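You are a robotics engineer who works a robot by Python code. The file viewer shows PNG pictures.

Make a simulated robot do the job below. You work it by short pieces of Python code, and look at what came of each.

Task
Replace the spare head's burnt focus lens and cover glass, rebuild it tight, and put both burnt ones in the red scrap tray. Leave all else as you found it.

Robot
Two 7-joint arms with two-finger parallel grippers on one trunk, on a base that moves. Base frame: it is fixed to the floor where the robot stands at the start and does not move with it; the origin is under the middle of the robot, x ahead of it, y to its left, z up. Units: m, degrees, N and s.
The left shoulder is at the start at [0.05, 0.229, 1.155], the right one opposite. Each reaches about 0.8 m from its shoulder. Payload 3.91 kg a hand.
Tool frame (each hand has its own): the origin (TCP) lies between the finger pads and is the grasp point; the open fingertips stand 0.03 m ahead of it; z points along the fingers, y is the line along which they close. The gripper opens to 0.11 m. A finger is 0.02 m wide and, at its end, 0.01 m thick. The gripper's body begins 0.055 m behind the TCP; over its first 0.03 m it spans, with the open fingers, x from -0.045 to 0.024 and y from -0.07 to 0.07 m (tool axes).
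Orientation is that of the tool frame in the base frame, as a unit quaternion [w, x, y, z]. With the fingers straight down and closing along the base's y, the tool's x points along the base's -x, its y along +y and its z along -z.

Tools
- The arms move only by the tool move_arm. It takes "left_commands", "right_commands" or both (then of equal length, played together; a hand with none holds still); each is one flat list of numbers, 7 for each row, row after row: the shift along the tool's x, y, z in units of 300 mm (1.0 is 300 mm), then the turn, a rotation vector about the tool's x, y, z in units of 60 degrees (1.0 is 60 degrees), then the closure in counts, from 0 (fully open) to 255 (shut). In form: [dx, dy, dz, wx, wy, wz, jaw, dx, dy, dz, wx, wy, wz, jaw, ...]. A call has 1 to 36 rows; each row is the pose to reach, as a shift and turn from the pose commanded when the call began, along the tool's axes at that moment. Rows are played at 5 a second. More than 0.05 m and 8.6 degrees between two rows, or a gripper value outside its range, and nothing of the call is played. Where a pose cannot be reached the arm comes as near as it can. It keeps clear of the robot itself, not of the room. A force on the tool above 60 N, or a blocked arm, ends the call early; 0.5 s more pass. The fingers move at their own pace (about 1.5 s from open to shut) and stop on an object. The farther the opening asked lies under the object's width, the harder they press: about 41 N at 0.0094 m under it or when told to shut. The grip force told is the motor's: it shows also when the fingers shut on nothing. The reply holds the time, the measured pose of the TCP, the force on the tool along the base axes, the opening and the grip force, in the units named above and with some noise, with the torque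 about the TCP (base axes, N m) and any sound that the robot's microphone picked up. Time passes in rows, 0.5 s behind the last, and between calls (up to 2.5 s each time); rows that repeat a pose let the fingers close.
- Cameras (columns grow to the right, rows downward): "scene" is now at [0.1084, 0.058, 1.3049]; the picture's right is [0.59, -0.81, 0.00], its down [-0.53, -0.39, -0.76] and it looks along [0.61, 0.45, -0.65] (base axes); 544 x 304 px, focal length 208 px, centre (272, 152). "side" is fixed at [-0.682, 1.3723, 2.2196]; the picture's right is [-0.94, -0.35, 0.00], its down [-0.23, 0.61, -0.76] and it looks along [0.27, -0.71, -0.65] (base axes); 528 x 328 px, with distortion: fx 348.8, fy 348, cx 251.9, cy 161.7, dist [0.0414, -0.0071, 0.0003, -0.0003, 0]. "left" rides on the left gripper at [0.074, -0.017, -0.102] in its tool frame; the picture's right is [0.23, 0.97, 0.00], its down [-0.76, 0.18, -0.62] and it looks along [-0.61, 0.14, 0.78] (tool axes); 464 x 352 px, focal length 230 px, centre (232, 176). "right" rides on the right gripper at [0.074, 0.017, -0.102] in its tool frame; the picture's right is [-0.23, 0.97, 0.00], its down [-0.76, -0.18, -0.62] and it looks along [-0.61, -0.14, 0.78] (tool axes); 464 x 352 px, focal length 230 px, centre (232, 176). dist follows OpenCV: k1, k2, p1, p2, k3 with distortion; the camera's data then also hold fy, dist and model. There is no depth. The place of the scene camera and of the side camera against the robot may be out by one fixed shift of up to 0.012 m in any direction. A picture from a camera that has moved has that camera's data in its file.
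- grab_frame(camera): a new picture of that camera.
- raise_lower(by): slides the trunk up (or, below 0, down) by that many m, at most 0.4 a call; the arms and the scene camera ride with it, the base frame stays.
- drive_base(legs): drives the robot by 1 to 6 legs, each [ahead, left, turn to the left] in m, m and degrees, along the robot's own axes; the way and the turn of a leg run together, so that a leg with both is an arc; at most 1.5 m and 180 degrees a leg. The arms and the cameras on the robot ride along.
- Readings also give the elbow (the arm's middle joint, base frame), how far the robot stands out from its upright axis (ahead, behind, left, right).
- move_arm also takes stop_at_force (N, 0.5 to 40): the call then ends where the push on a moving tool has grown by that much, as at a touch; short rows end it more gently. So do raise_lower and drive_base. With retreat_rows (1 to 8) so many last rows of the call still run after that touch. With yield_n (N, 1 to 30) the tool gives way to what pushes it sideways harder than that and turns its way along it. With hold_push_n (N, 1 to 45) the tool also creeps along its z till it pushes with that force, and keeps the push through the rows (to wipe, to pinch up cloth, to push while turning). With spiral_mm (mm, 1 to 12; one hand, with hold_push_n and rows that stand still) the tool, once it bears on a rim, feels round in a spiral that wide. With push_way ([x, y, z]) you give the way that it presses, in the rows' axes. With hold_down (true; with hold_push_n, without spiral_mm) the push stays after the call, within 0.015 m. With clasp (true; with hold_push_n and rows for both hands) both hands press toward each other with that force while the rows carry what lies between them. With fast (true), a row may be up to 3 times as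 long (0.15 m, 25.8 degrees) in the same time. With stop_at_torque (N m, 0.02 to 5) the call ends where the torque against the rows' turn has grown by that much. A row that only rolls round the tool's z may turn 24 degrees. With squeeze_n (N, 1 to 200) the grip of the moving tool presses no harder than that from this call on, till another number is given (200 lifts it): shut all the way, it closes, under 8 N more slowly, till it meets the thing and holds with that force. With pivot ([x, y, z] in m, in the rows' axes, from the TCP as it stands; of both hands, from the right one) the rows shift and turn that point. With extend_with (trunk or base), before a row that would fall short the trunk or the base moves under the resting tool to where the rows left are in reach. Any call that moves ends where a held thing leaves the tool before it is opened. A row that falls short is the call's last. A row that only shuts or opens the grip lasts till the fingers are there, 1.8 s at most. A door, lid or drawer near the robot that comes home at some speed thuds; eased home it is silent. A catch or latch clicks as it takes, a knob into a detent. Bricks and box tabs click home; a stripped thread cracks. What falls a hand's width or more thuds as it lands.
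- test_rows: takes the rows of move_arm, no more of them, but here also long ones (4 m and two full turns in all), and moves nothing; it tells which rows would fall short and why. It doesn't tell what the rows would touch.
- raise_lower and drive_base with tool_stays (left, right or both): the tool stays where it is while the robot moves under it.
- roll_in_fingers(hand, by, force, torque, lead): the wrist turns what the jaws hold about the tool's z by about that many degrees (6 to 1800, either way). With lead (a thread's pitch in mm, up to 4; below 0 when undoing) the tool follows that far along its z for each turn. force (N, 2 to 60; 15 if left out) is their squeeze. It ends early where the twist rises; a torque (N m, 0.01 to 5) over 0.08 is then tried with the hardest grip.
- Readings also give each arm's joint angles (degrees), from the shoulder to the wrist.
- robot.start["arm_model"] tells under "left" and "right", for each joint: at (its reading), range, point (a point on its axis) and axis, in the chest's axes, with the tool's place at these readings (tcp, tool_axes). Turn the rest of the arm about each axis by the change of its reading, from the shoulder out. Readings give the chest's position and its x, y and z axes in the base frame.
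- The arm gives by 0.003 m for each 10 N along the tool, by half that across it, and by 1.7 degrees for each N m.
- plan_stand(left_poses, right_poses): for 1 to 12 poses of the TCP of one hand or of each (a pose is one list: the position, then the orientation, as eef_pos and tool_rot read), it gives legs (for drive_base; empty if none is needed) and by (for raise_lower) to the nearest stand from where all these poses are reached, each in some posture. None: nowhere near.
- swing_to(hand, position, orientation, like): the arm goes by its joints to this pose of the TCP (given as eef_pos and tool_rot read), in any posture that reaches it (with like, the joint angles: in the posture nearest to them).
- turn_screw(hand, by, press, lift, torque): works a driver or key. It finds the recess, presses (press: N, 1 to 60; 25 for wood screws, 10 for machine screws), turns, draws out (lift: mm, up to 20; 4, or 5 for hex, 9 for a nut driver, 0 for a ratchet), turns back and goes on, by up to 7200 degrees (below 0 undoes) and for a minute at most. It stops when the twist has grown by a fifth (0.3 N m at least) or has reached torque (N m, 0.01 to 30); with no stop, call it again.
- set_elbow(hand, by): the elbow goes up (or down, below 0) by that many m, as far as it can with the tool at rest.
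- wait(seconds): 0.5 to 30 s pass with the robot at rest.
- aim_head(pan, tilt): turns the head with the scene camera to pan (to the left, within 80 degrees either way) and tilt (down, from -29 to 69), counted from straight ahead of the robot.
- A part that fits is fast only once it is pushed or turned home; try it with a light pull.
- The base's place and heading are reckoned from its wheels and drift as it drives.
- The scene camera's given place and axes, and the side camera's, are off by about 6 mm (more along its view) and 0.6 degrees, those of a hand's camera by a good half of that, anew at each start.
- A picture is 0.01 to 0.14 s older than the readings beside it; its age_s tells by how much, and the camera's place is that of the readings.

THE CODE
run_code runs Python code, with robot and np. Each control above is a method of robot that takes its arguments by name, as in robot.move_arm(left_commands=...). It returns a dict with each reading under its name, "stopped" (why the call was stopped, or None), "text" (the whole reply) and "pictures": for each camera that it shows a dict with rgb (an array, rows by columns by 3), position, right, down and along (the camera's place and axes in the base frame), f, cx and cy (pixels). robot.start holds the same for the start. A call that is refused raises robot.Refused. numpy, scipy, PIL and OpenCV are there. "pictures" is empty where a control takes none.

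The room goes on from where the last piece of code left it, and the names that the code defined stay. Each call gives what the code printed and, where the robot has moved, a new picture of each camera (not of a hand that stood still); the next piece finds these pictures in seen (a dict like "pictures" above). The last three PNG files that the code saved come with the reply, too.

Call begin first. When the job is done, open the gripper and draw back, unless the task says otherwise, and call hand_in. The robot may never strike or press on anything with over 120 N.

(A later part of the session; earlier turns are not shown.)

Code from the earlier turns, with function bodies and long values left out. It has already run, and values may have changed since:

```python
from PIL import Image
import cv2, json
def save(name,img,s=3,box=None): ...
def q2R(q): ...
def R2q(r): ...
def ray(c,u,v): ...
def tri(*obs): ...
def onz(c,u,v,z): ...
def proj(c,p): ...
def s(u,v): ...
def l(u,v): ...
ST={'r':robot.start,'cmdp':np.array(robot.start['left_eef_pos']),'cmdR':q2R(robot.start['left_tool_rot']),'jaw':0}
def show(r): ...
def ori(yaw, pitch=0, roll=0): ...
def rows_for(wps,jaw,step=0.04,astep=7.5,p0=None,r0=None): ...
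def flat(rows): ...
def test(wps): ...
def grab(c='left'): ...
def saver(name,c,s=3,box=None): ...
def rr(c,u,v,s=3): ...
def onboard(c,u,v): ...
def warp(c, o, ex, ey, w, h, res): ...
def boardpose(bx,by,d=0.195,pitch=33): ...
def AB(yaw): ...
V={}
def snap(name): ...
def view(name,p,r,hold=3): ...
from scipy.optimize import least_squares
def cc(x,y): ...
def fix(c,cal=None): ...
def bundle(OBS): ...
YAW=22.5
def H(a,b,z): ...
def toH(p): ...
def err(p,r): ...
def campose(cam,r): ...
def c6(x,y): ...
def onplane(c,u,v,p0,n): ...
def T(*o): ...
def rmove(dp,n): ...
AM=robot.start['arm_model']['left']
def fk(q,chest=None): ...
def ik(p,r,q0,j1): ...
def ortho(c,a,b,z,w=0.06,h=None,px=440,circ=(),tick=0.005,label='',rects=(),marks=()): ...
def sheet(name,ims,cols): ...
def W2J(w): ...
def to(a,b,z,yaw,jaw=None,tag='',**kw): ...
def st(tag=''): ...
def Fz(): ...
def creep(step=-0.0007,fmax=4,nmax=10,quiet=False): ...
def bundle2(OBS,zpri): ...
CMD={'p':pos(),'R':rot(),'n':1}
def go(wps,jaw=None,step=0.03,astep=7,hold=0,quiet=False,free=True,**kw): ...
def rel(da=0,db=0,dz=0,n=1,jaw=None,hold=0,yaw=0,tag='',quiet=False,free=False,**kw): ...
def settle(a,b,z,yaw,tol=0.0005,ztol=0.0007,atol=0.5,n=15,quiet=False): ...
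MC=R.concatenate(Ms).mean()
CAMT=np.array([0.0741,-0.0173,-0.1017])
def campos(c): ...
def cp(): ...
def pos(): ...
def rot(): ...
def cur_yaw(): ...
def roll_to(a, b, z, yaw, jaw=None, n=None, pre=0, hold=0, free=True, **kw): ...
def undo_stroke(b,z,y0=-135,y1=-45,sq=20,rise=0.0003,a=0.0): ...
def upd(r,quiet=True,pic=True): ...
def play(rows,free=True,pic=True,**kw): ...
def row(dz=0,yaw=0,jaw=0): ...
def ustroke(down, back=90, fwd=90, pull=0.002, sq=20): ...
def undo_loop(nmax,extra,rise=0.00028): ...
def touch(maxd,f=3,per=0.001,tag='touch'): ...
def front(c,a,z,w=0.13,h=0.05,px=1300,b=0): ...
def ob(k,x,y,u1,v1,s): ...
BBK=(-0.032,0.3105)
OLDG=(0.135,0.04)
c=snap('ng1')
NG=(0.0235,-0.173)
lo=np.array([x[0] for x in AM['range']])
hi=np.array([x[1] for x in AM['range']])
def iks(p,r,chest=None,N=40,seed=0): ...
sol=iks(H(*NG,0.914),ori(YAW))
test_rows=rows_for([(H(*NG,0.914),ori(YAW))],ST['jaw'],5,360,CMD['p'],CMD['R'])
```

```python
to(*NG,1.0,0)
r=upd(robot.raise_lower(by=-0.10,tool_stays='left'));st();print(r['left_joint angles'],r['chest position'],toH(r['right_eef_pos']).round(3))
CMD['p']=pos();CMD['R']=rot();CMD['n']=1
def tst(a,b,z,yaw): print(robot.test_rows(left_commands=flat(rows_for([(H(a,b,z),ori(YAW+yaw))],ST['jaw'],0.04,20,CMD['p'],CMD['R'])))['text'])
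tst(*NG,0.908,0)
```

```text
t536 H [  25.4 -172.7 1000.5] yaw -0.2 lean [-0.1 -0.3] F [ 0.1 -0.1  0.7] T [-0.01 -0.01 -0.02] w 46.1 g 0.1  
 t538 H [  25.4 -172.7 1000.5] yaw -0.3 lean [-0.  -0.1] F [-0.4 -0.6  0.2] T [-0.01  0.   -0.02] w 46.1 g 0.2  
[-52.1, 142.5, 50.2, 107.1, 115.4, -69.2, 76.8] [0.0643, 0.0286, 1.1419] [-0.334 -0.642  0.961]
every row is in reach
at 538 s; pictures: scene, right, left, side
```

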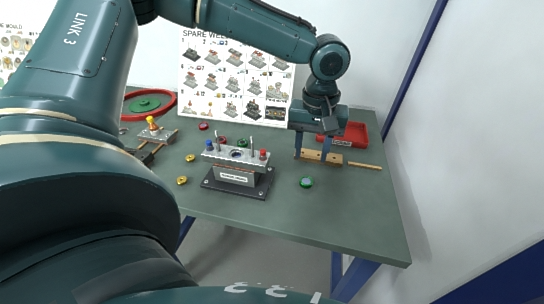

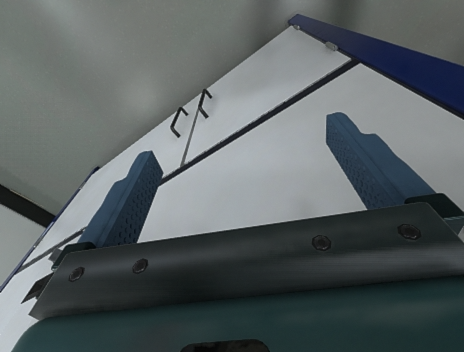

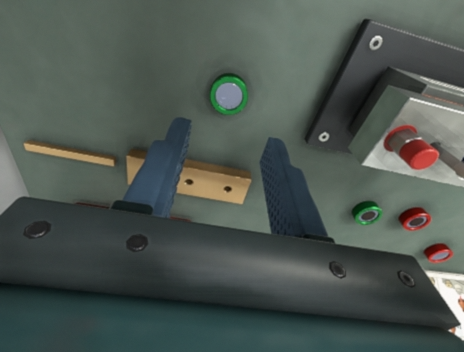

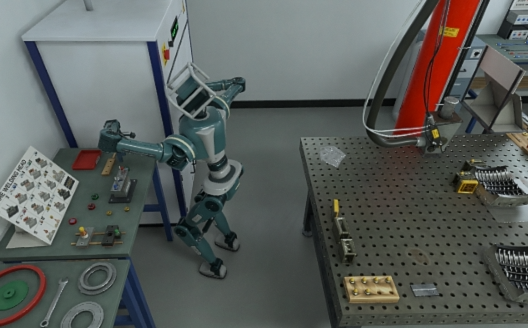

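```python
from scipy import ndimage as ndi
def toolcam(c):
    M=MC.as_matrix()
    d=dict(position=CAMT.copy(),right=M[:,0],down=M[:,1],along=M[:,2],f=c['f'],cx=c['cx'],cy=c['cy'],rgb=c['rgb'])
    return fix(d)
def toolortho(c,zt,w=0.05,res=0.0001,x0=0,y0=0,h=None):
    # picture up = tool -x, picture right = tool -y
    return warp(toolcam(c),np.array([x0,y0,zt]),np.array([0,-1.,0]),np.array([-1.,0,0]),w+1e-9,(h or w)+1e-9,res)
def lens_in_tool(c,zt):
    im=toolortho(c,zt,0.04).astype(float);r,g,b=im[...,0],im[...,1],im[...,2]
    m=(b>g*0.97)&(b>r*0.97)&(b>0.6*np.percentile(b,90))&(r>0.65*b)
    m=ndi.binary_fill_holes(ndi.binary_closing(m,iterations=3));m=ndi.binary_opening(m,iterations=20)
    lab,n=ndi.label(m);k=lab[200,200];m=lab==k
    y,x=ndi.center_of_mass(m)
    return np.array([(y-199.5)*0.1,-(x-199.5)*0.1,2*np.sqrt(m.sum()/np.pi)*0.1]).round(2)
for k in ['or_open','or_grip','or_up2','og_open','og_grip','og_up2']: print(k,lens_in_tool(V[k],0.022))
to(*NG,0.932,0,step=0.015,hold=1)
print(lens_in_tool(ST['c'],0.022+pos()[2]-0.9145))
to(*NG,0.9145,0,step=0.004,hold=1,stop_at_force=3)
print(lens_in_tool(ST['c'],0.022))
sheet('a.png',[Image.fromarray(toolortho(c_,0.022,0.06)) for c_ in [V['og_open'],ST['c']]],2)
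```

```text
or_open [ 0.82  0.44 22.89]
or_grip [ 0.98  0.34 23.  ]
or_up2 [ 0.96  0.33 22.98]
og_open [ 0.12  0.25 23.52]
og_grip [ 0.03  0.09 23.64]
og_up2 [ 0.04  0.09 23.6 ]
 t539 H [  23.3 -173.7  930.2] yaw -0.1 lean [-0.1 -0.1] F [ 0.3 -0.3  0.9] T [-0.02  0.01  0.  ] w 46.1 g 0.1  
[-0.68  1.17 23.31]
 t540 H [  23.3 -173.2  914.5] yaw -0.3 lean [-0.2 -0.1] F [ 0.3 -0.6 -0.2] T [-0.02 -0.   -0.02] w 46.1 g 0.1  
[-0.82  0.2  23.32]
at 541 s; pictures: scene, left, side, a.png
```

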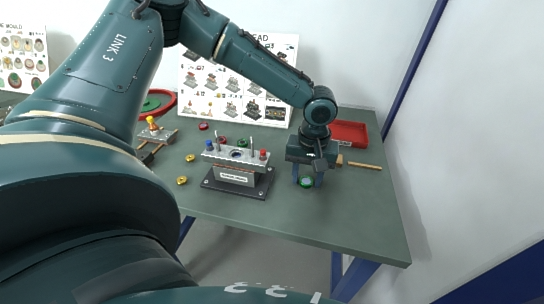

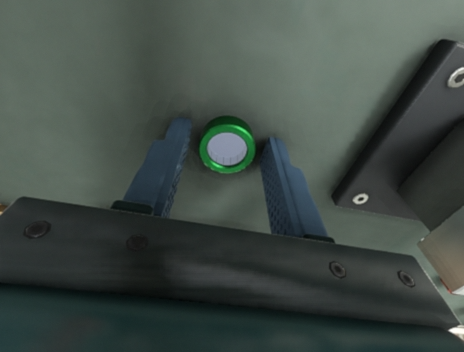

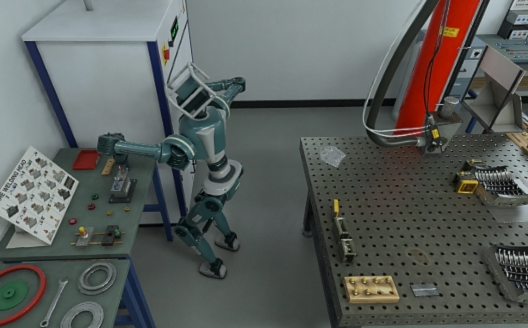

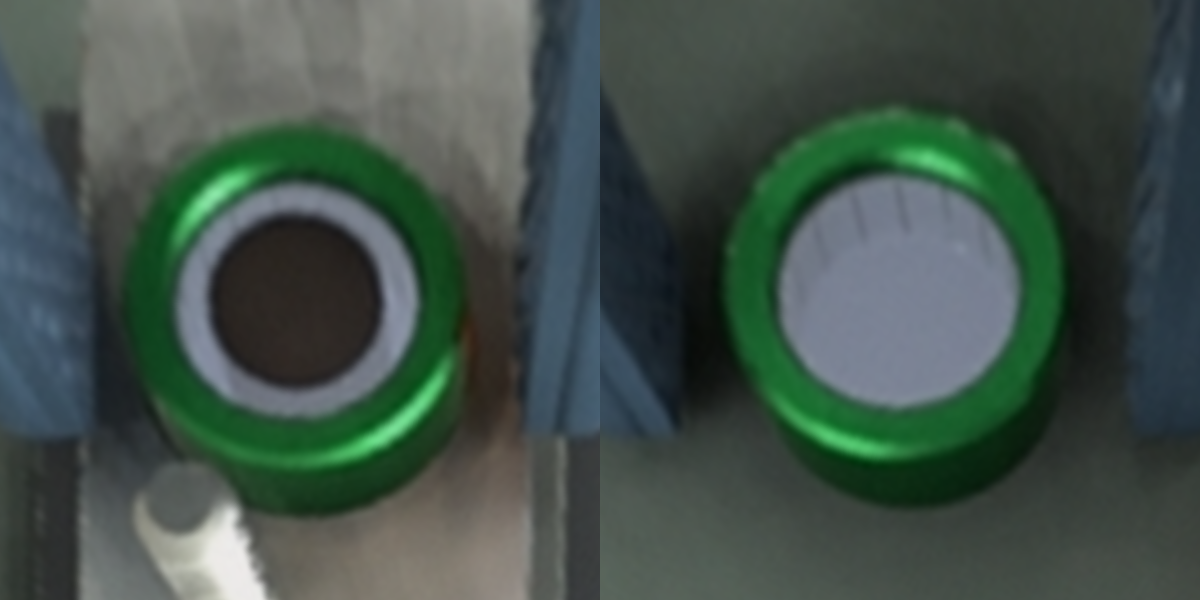

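```python
rel(da=0.0007,hold=1);print(lens_in_tool(ST['c'],0.022))
rel(jaw=255,hold=2,squeeze_n=12,tag='grip');print(lens_in_tool(ST['c'],0.022))
rel(dz=0.02,n=4,free=True)
to(*NG,1.085,0,step=0.025);print(lens_in_tool(ST['c'],0.022))
to(0,0,1.085,-90,hold=1);print(ST['r']['left_joint angles'])
to(0,0,1.02,-90,step=0.008,hold=1,stop_at_force=3)
to(0,0,1.008,-90,step=0.004,hold=1,stop_at_force=3)
c=snap('x');print(lens_in_tool(c,0.022))
sheet('a.png',[Image.fromarray(toolortho(c_,0.040,0.14,0.0002,h=0.16,x0=0.01)) for c_ in [V['og_up2'],c]],2)
```

```text
t541 H [  25.  -172.7  914.7] yaw -0.3 lean [-0.  -0.2] F [ 0.5  0.4 -0.3] T [0.   0.01 0.  ] w 46.1 g 0.0  
[ 0.22 -0.08 23.28]
grip t543 H [  24.3 -172.7  914.7] yaw 0.1 lean [-0.1 -0.1] F [ 0.2  0.  -0.2] T [ 0.02 -0.04 -0.02] w 32.8 g 7.8  
[ 0.29  0.24 23.44]
 t544 H [  23.1 -172.2  935. ] yaw 0.1 lean [-0.1 -0.2] F [-0.5 -1.1  0.5] T [-0.02 -0.   -0.02] w 32.8 g 7.8  
 t546 H [  24.4 -171.9 1084.4] yaw 0.1 lean [-0.1 -0.2] F [-0.4  0.3 -0.6] T [ 0.01 -0.01 -0.02] w 32.8 g 8.0  
[ 0.3   0.24 23.33]
 t549 H [  -1.5   -0.6 1085.5] yaw -89.8 lean [ 0.3 -0. ] F [ 0.4  0.2 -1. ] T [-0.01  0.01  0.01] w 32.8 g 7.6  
[-36.9, 106.4, 57.0, 119.4, 110.7, -99.4, -24.0]
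 t552 H [   0.8   -1.3 1019.2] yaw -90.1 lean [0.2 0.1] F [ 0.4 -0.3 -0.1] T [0.03 0.02 0.  ] w 32.8 g 8.4  
 t553 H [   0.4    0.2 1006.8] yaw -90.1 lean [0.2 0. ] F [ 1.   0.4 -0.7] T [0.01 0.03 0.02] w 32.8 g 7.9  
[ 0.31  0.11 23.71]
at 553 s; pictures: scene, left, side, a.png
```

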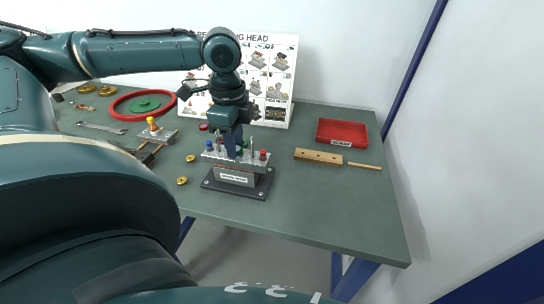

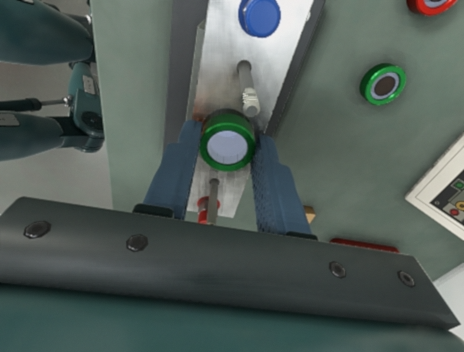

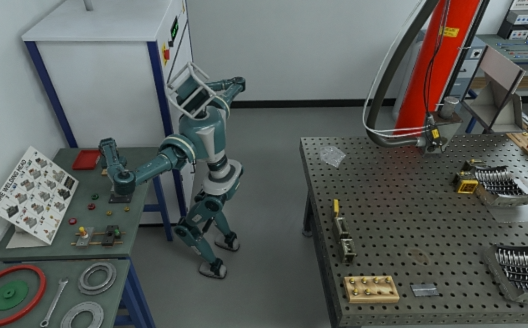

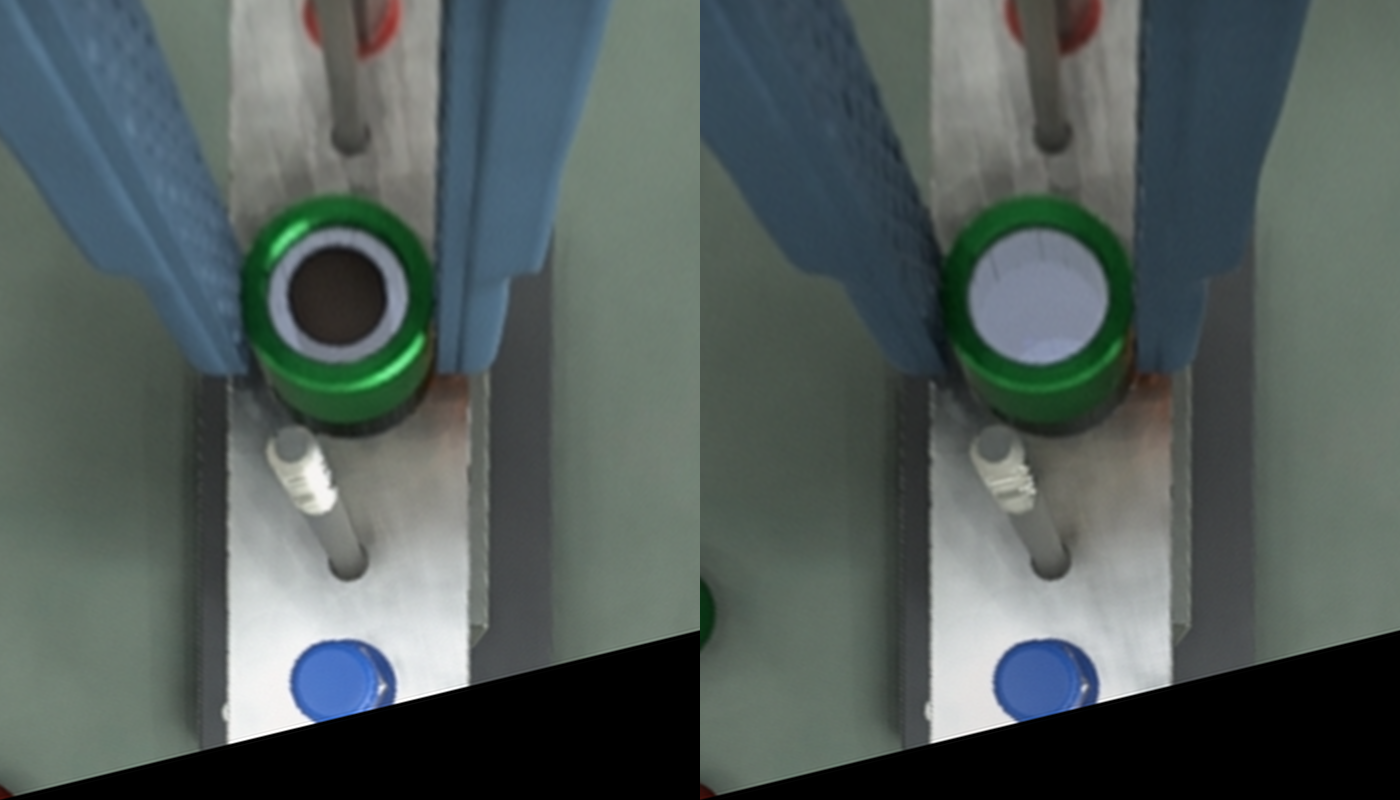

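```python
print(touch(0.012,f=2.5,per=0.0007))
for i in range(3):
    rel(dz=-0.0005,hold=3)
    if Fz()>2.5: break
c=snap('ng_seat');print(lens_in_tool(c,0.022))
sheet('a.png',[Image.fromarray(toolortho(c_,0.031,0.14,0.0002,h=0.16,x0=0.01)) for c_ in [V['og_grip'],c]],2)
```

```text
touch t556 H [  0.4   0.4 998.4] yaw -90.1 lean [0.2 0. ] F [-0.2  1.2  0.7] T [0.02 0.01 0.  ] w 32.8 g 7.9 stopped in row 15 (left hand): FORCE 
True
 t557 H [  0.4   0.3 998.4] yaw -90.1 lean [0.2 0. ] F [0.8 0.  3.2] T [0.02 0.06 0.  ] w 32.8 g 7.4  
[ 0.34  0.12 23.71]
at 557 s; pictures: scene, left, side, a.png
```

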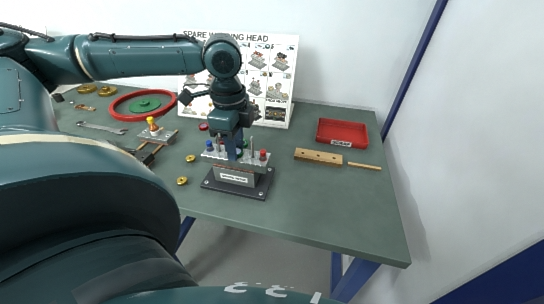

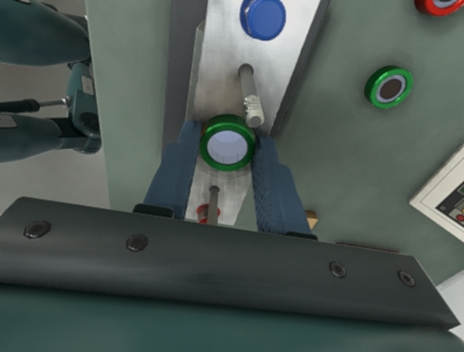

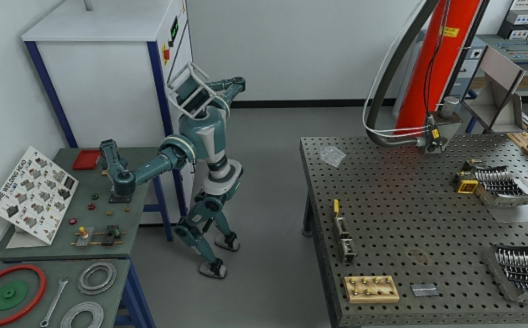

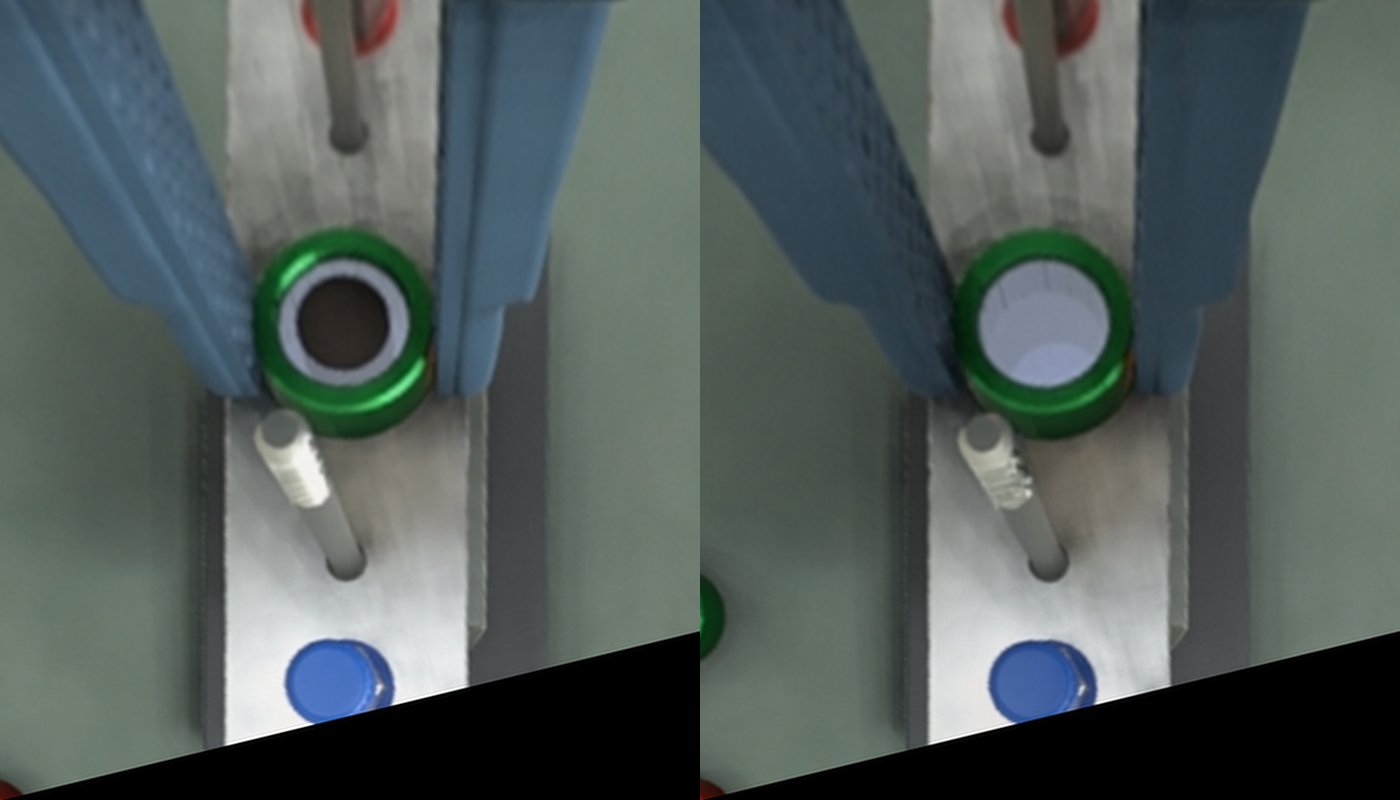

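```python
rel(dz=0.0005,quiet=True)
rel(jaw=W2J(0.044),hold=1);print(lens_in_tool(ST['c'],0.022))
rel(dz=0.016,n=4,free=True);snap('ng_done')
to(0,0,1.085,-90,step=0.015)
r=upd(robot.raise_lower(by=0.10,tool_stays='left'));st();CMD['p']=pos();CMD['R']=rot();CMD['n']=1
def edges(im):
    g=cv2.GaussianBlur(im.astype(np.float32),(0,0),2.0);g=np.log(g+12)
    gx=cv2.Sobel(g,cv2.CV_32F,1,0);gy=cv2.Sobel(g,cv2.CV_32F,0,1)
    return np.sqrt(np.sqrt((gx**2+gy**2).sum(2)))
def match(cr,cc_,zr,x0,y0,w,h=None,zc=None,rng=0.005,res=0.0002):
    # shift (tool x, tool y, mm) of a patch in the present view against the reference view
    h=h or w;zc=zr if zc is None else zc
    t=edges(toolortho(cr,zr,w+0.004,res,x0,y0,h+0.004))[10:-10,10:-10];s_=edges(toolortho(cc_,zc,w+2*rng+0.004,res,x0,y0,h+2*rng+0.004))[10:-10,10:-10]
    m=cv2.matchTemplate(s_,t,cv2.TM_CCOEFF_NORMED);j,i=np.unravel_index(m.argmax(),m.shape)
    def sub(a,b,c): return 0.5*(a-c)/(a-2*b+c)
    dj=sub(*m[j-1:j+2,i]) if 0<j<m.shape[0]-1 else 0;di=sub(*m[j,i-1:i+2]) if 0<i<m.shape[1]-1 else 0
    return np.array([(j+dj-(m.shape[0]-1)/2)*res*1000,-(i+di-(m.shape[1]-1)/2)*res*1000,m.max()]).round(2)
to(-0.031,0.3105,1.06,-90,jaw=W2J(0.086))
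to(-0.031,0.3105,0.96,-90,step=0.02,hold=1)
to(-0.031,0.3105,0.9255,-90,step=0.004,hold=1,stop_at_force=3)
def bbm(ref,c):
    # block's top lies 12 mm ahead of the TCP; holes at tool x=+-0.042, y=+0.012
    return [match(V[ref],c,0.012,x,0.012,w) for x,w in ((0.042,0.03),(0,0.042),(-0.042,0.02))]
print(bbm('bb_grip',ST['c']));print(bbm('bb_up10',ST['c']))
sheet('a.png',[Image.fromarray(toolortho(c_,0.012,0.12,0.0002,h=0.14)) for c_ in [V['bb_up10'],ST['c']]],2)
```

```text
t558 H [  0.2   0.1 997.8] yaw -90.1 lean [0.1 0.1] F [0.  0.9 0. ] T [ 0.01 -0.06  0.03] w 43.6 g 0.1  
[-0.14  0.27 23.81]
 t560 H [   0.2   -0.1 1015.2] yaw -90.2 lean [0.1 0.1] F [ 0.7 -0.3  0.7] T [-0.01  0.    0.03] w 43.6 g 0.1  
 t561 H [   1.6   -0.7 1084.7] yaw -89.6 lean [ 0.1 -0. ] F [ 0.6 -0.8  0.2] T [-0.01 -0.01  0.02] w 43.6 g 0.0  
 t563 H [   1.9   -1.  1085.4] yaw -89.6 lean [0.1 0. ] F [ 0.8 -0.3  0.7] T [-0.03  0.01  0.01] w 43.6 g 0.1  
 t566 H [ -32.   310.7 1060.6] yaw -90.1 lean [-0.3  0. ] F [ 0.  -0.4  0.2] T [-0.02 -0.02  0.04] w 86.2 g 0.1  
 t567 H [-30.8 309.8 959.7] yaw -90.1 lean [ 0.  -0.1] F [ 0.9  0.1 -0.2] T [ 0.03 -0.03  0.02] w 86.2 g 0.1  
 t570 H [-30.1 310.8 926. ] yaw -90.2 lean [ 0.1 -0.1] F [-0.4 -0.  -0.4] T [-0.03 -0.01  0.04] w 86.2 g 0.1  
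[array([-0.62, -0.64,  0.51]), array([-0.65, -0.52,  0.74]), array([-0.97, -0.51,  0.56])]
[array([-0.42, -0.48,  0.92]), array([-0.71, -0.53,  0.78]), array([-0.51, -0.48,  0.96])]
at 570 s; pictures: scene, right, left, side, a.png
```

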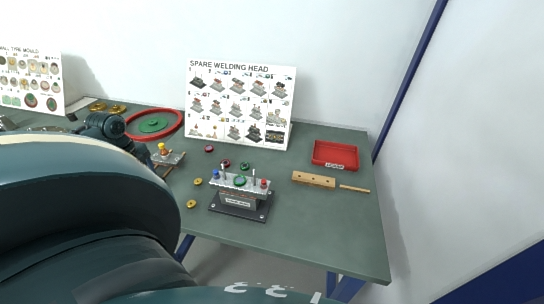

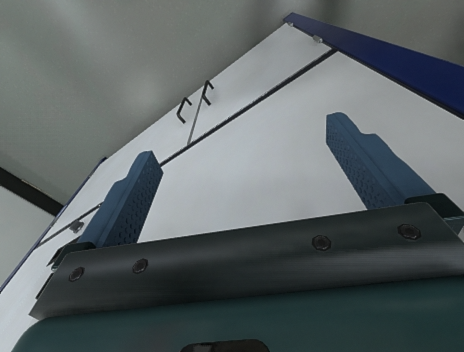

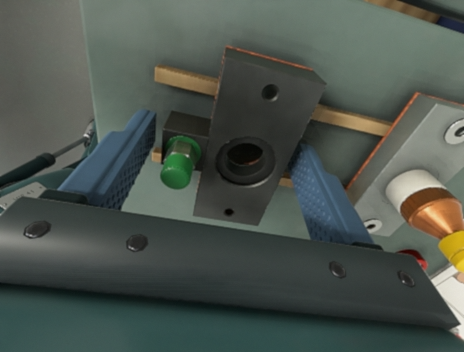

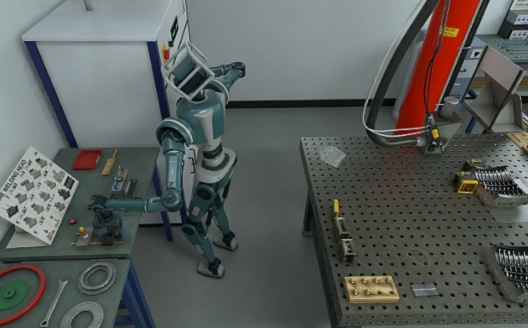

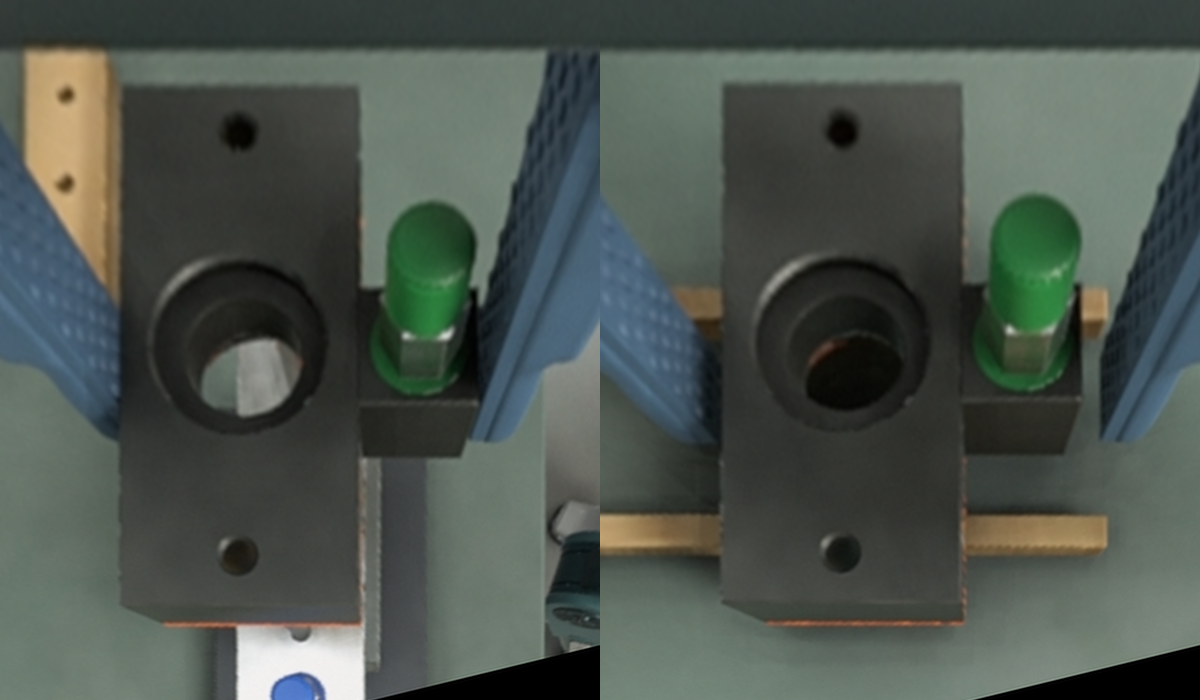

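```python
rel(da=-0.0005,db=-0.0005,hold=1);print(bbm('bb_up10',ST['c']))
rel(jaw=255,hold=2,squeeze_n=30,tag='grip');print(bbm('bb_up10',ST['c']))
rel(dz=0.012,n=6,hold=2,free=True);print(bbm('bb_up10',ST['c']))
upd(robot.wait(seconds=2));c=snap('bb_re');
sheet('a.png',[Image.fromarray(toolortho(c_,0.012,0.12,0.0002,h=0.14)) for c_ in [V['bb_up10'],ST['c']]],2)
```

```text
t570 H [-30.2 310.8 926. ] yaw -90.2 lean [ 0.1 -0.1] F [ 0.1 -0.5 -0.1] T [-0.    0.02  0.  ] w 86.2 g 0.0  
[array([-0.36, -0.3 ,  0.92]), array([-0.69, -0.22,  0.79]), array([-0.62, -0.3 ,  0.97])]
grip t572 H [-30.5 310.7 925.8] yaw -90.2 lean [ 0.  -0.1] F [ 1.1 -0.1  0.2] T [-0.01  0.03  0.  ] w 71.7 g 24.7  
[array([-0.4 ,  0.07,  0.92]), array([-0.69,  0.19,  0.79]), array([-0.57,  0.31,  0.96])]
 t574 H [-30.3 311.5 938.3] yaw -90.1 lean [ 0.1 -0.2] F [-0.3  0.2 -3.3] T [0.03 0.03 0.01] w 71.7 g 24.2  
[array([-0.43,  0.06,  0.91]), array([-0.67,  0.2 ,  0.77]), array([-0.6 ,  0.32,  0.95])]
at 576 s; pictures: scene, left, side, a.png
```

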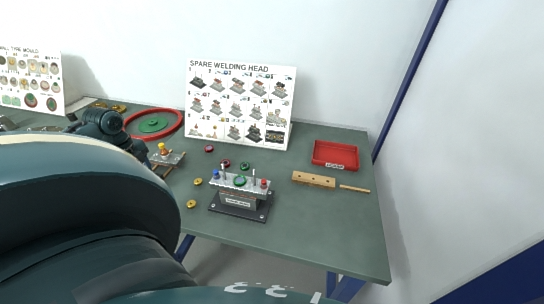

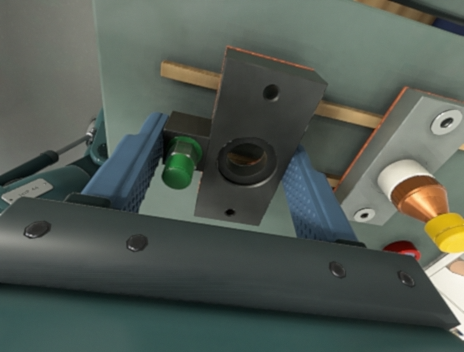

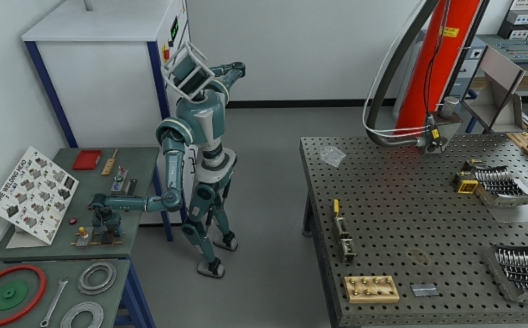

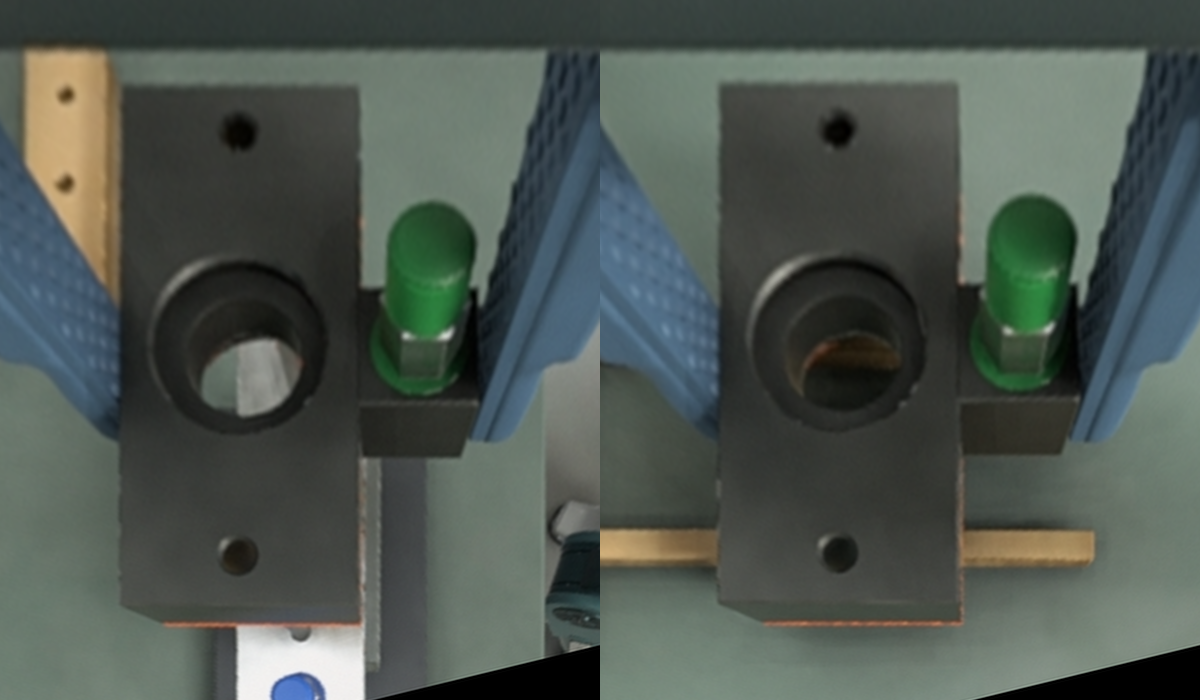

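```python
go([(H(*BBK,0.96),ori(YAW-90)),(H(-0.03,0.27,1.0),ori(YAW-90)),(H(-0.022,0.17,1.09),ori(YAW-90)),(H(-0.012,0.01,1.09),ori(YAW-90)),(H(-0.012,0.001,1.088),ori(YAW-90))],step=0.012,hold=1)
to(-0.0122,0.0015,1.072,-90,step=0.004,hold=1,stop_at_force=3)
def tz(c): return toH(c['tp'])[2]
def plugm(ref,c,zc=None):
    zr=tz(V[ref]);zc=pos()[2] if zc is None else zc
    return match(V[ref],c,zr-0.992,0.0655,0.012,0.02,zc=zc-0.992),match(V[ref],c,zr-0.9675,0.066,0.012,0.06,0.03,zc=zc-0.9675)
for k in ['bb_up5','bb_up6','bb_up7','bb_up8','bb_up9']: print(k,*plugm(k,ST['c']))
print(bbm('bb_up10',ST['c']))
sheet('a.png',[Image.fromarray(toolortho(c_,z_-0.992,0.12,0.0002,h=0.14,x0=0.02)) for c_,z_ in [(V['bb_up9'],tz(V['bb_up9'])),(ST['c'],pos()[2])]],2)
```

```text
t583 H [ -10.7    0.8 1087.2] yaw -90.0 lean [-0.1 -0.1] F [-0.7 -0.2 -3.5] T [ 0.    0.03 -0.02] w 71.7 g 25.0  
 t584 H [ -10.7    1.1 1071.8] yaw -90.1 lean [-0.2 -0. ] F [-0.1 -0.4 -2.9] T [0.02 0.   0.  ] w 71.7 g 24.2  
bb_up5 [-0.31 -0.34  0.9 ] [-0.58 -0.64  0.92]
bb_up6 [-0.25 -0.26  0.96] [-0.41 -0.39  0.95]
bb_up7 [-0.19 -0.89  0.92] [-0.41 -1.03  0.95]
bb_up8 [-0.16 -0.72  0.97] [-0.27 -0.7   0.97]
bb_up9 [-0.11 -0.76  0.98] [-0.18 -0.76  0.99]
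[array([-0.36,  0.03,  0.97]), array([-0.6 ,  0.14,  0.92]), array([-0.63,  0.37,  0.96])]
at 584 s; pictures: scene, left, side, a.png
```

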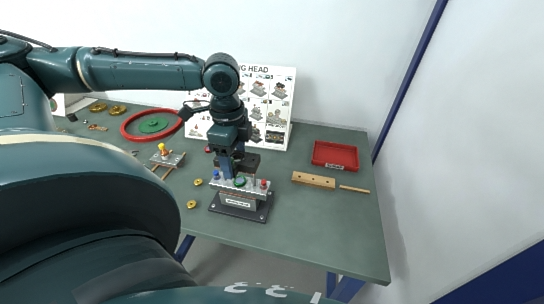

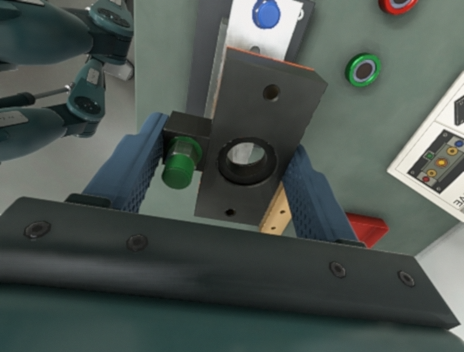

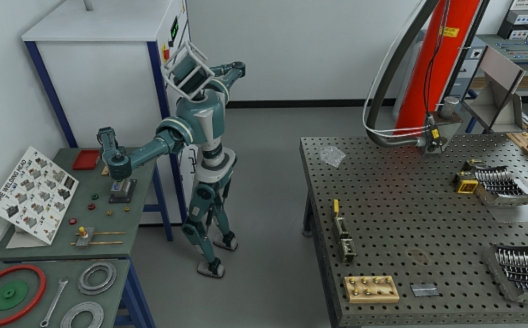

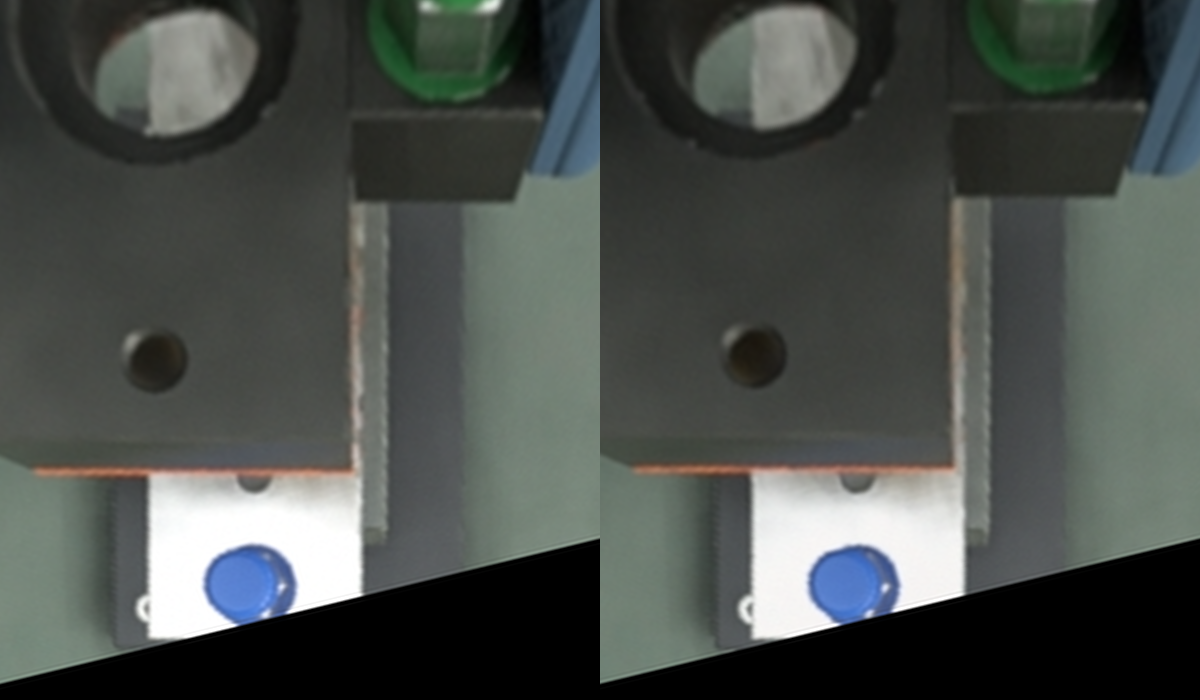

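```python
rel(da=-0.0007,db=0.0002,dz=-0.002,hold=1);print(*plugm('bb_up6',ST['c']))
stopped=touch(0.014,f=4,per=0.0007);print(*plugm('bb_up6',ST['c']),bbm('bb_up10',ST['c']))
```

```text
t585 H [ -12.4    2.5 1070.4] yaw -90.1 lean [-0.1 -0. ] F [ 0.8  0.1 -3.8] T [-0.   -0.01  0.01] w 71.7 g 24.2  
[-0.62  0.68  0.88] [-0.24  0.73  0.93]
touch t589 H [ -11.6    1.8 1054.9] yaw -90.1 lean [-0.2 -0.1] F [-0.2 -1.1 -3.8] T [-0.    0.04  0.  ] w 71.7 g 24.7  
[-0.73  0.41  0.84] [-0.06  0.46  0.92] [array([-0.42,  0.09,  0.93]), array([-0.59,  0.14,  0.9 ]), array([-0.59,  0.31,  0.96])]
at 589 s; pictures: scene, left, side
```

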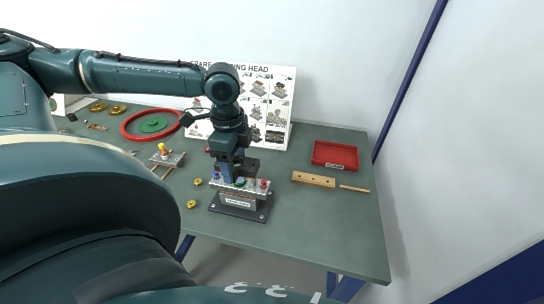

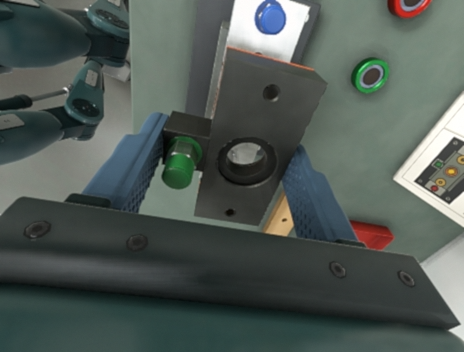

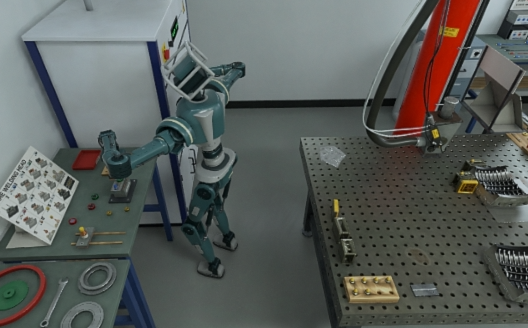

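```python
s1=touch(0.034,f=4,per=0.0015)
if not s1:
    s2=touch(0.02,f=4,per=0.0007)
    for i in range(4):
        if Fz()>2: break
        rel(dz=-0.0006,hold=3)
c=snap('bb_back')
print(match(V['bb_grip'],c,0.014,0.0655,0.012,0.02),bbm('bb_grip',c))
sheet('a.png',[Image.fromarray(toolortho(c_,0.012,0.12,0.0002,h=0.16,x0=0.015)) for c_ in [V['bb_grip'],c]],2)
```

```text
touch t594 H [ -11.4    1.7 1020.7] yaw -90.1 lean [-0.1 -0.1] F [-0.8 -1.1 -3.7] T [ 0.01  0.04 -0.01] w 71.7 g 24.2  
touch t600 H [ -11.3    2.  1005.4] yaw -90.2 lean [ 0.  -0.1] F [ 0.9 -0.8 -2. ] T [-0.02 -0.06 -0.09] w 71.7 g 24.8 stopped in row 26 (left hand): FORCE 
 t600 H [ -11.3    1.9 1005.3] yaw -90.2 lean [ 0.1 -0.1] F [ 3.1  1.1 -3.6] T [-0.04 -0.05 -0.07] w 71.7 g 24.4  
 t601 H [ -11.3    1.9 1005.3] yaw -90.2 lean [ 0.1 -0.1] F [ 2.   1.1 -2.9] T [-0.02 -0.03 -0.09] w 71.7 g 24.8  
 t602 H [ -11.3    2.  1005.3] yaw -90.2 lean [ 0.1 -0.1] F [ 1.9  0.2 -3.3] T [ 0.03 -0.03 -0.07] w 71.7 g 23.9  
 t603 H [ -11.3    1.9 1005.3] yaw -90.2 lean [ 0.1 -0.1] F [ 2.5  1.5 -0.5] T [-0.02 -0.02 -0.14] w 71.7 g 24.6  
[-0.49  0.2   0.93] [array([-0.45, -0.05,  0.92]), array([-0.46,  0.13,  0.71]), array([-0.6 ,  0.26,  0.9 ])]
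at 603 s; pictures: scene, left, side, a.png
```

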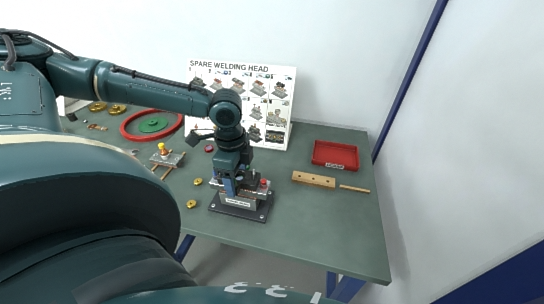

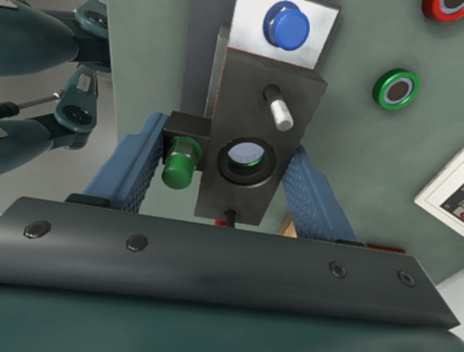

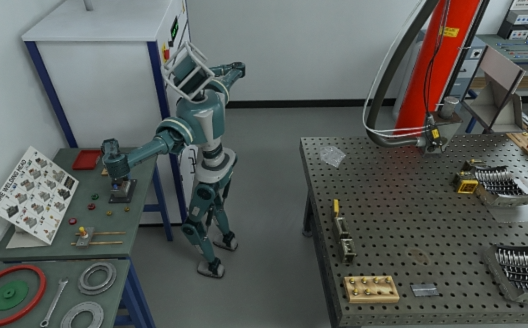

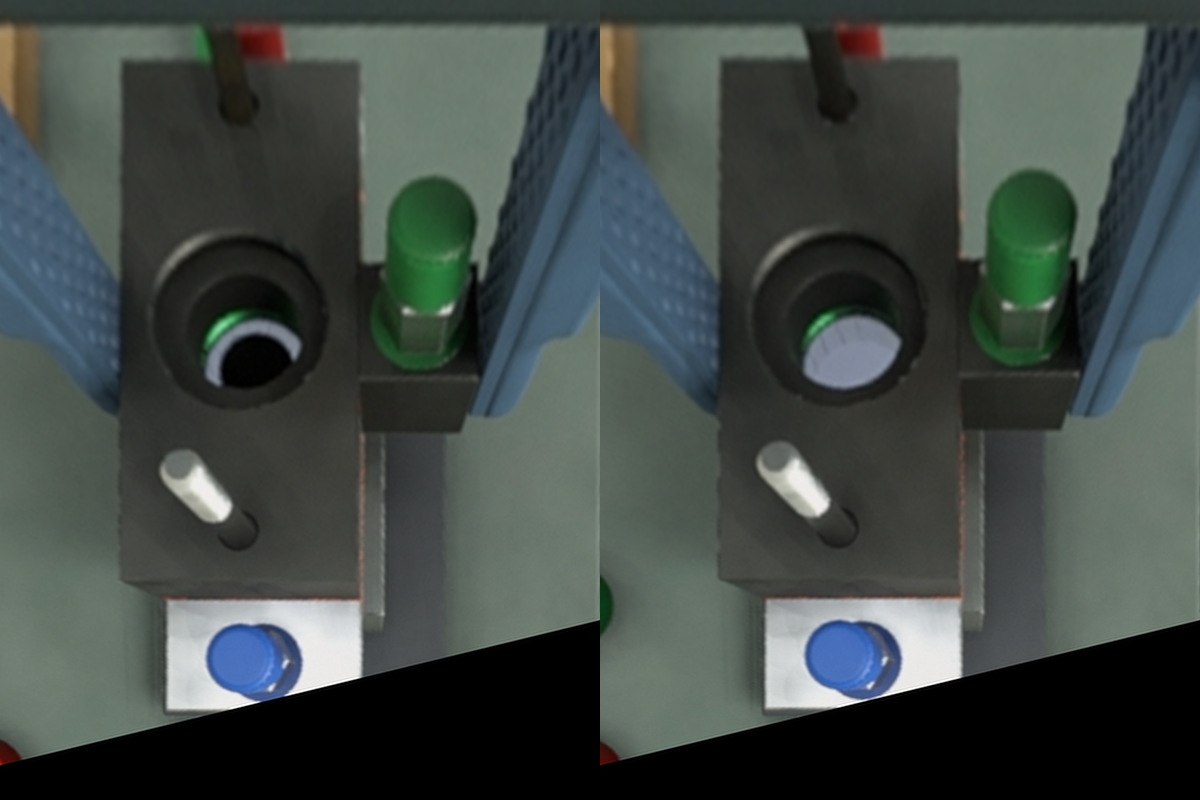

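```python
for i in range(6):
    rel(dz=-0.0008,hold=3)
    if Fz()>7: break
rel(dz=0.002,hold=2)
rel(jaw=W2J(0.086),hold=2);c=snap('bb_back_open');print(match(V['bb_open'],c,0.014,0.0655,0.012,0.02),bbm('bb_open',c))
CMD['p']=pos();CMD['n']=1
rel(dz=0.03,n=8,stop_at_force=3,free=True)
to(-0.012,0,1.085,-90,step=0.015)
NR=(0.19,0.2036)
to(0.10,0.15,1.08,-30,jaw=W2J(0.046))
to(0.165,0.2,1.02,0)
to(0.175,0.2036,0.96,0,hold=1);print(ST['r']['left_joint angles']);c=snap('nr1');saver('b.png',c,3)
ortho(c,*NR,0.8925,0.08,0.06,px=800,circ=(0.0175,)).save('c.png')
```

```text
t604 H [ -11.4    2.  1005.3] yaw -90.3 lean [ 0.1 -0.1] F [2.4 2.6 1.5] T [-0.06 -0.04 -0.09] w 71.7 g 24.2  
 t605 H [ -11.4    2.  1005.3] yaw -90.3 lean [ 0.1 -0.1] F [2.2 3.1 4.9] T [-0.06  0.05 -0.12] w 71.7 g 24.2  
 t606 H [ -11.4    2.  1005.3] yaw -90.3 lean [ 0.1 -0.1] F [1.9 3.6 8.3] T [-0.03  0.07 -0.12] w 71.7 g 24.1  
 t607 H [ -11.3    1.9 1005.3] yaw -90.2 lean [ 0.1 -0.1] F [ 0.4 -1.   4. ] T [-0.02  0.02 -0.08] w 71.7 g 25.1  
 t608 H [ -11.3    2.1 1005.4] yaw -90.2 lean [ 0.  -0.1] F [ 0.  -0.4  0.1] T [0.01 0.03 0.02] w 86.3 g 0.0  
[-0.57 -0.25  0.94] [array([-0.37, -0.38,  0.96]), array([-0.31, -0.27,  0.68]), array([-0.7 ,  0.09,  0.89])]
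 t610 H [ -11.8    1.8 1032.9] yaw -90.3 lean [-0.  -0.1] F [0.3 0.1 0.9] T [0.04 0.02 0.01] w 86.3 g 0.0  
 t611 H [ -13.6    1.1 1083.7] yaw -89.8 lean [-0.1  0.3] F [ 0.1 -0.   0.8] T [-0.05  0.03 -0.02] w 86.3 g 0.2  
 t614 H [  98.5  150.9 1078.9] yaw -29.5 lean [0.  0.3] F [ 0.   0.  -0.2] T [ 0.01 -0.04  0.02] w 45.8 g 0.1  
 t615 H [ 166.6  198.9 1018.6] yaw 0.0 lean [0.2 0.2] F [-0.4  0.1 -0.1] T [-0.01 -0.05 -0.02] w 45.8 g 0.0  
 t616 H [174.5 204.7 958.8] yaw 0.0 lean [0.  0.2] F [-0.2 -0.  -0.3] T [-0.   -0.01  0.  ] w 45.8 g 0.0  
[-63.2, 114.4, 25.7, 65.6, 119.4, -60.4, 8.5]
at 616 s; pictures: scene, left, side, b.png, c.png
```

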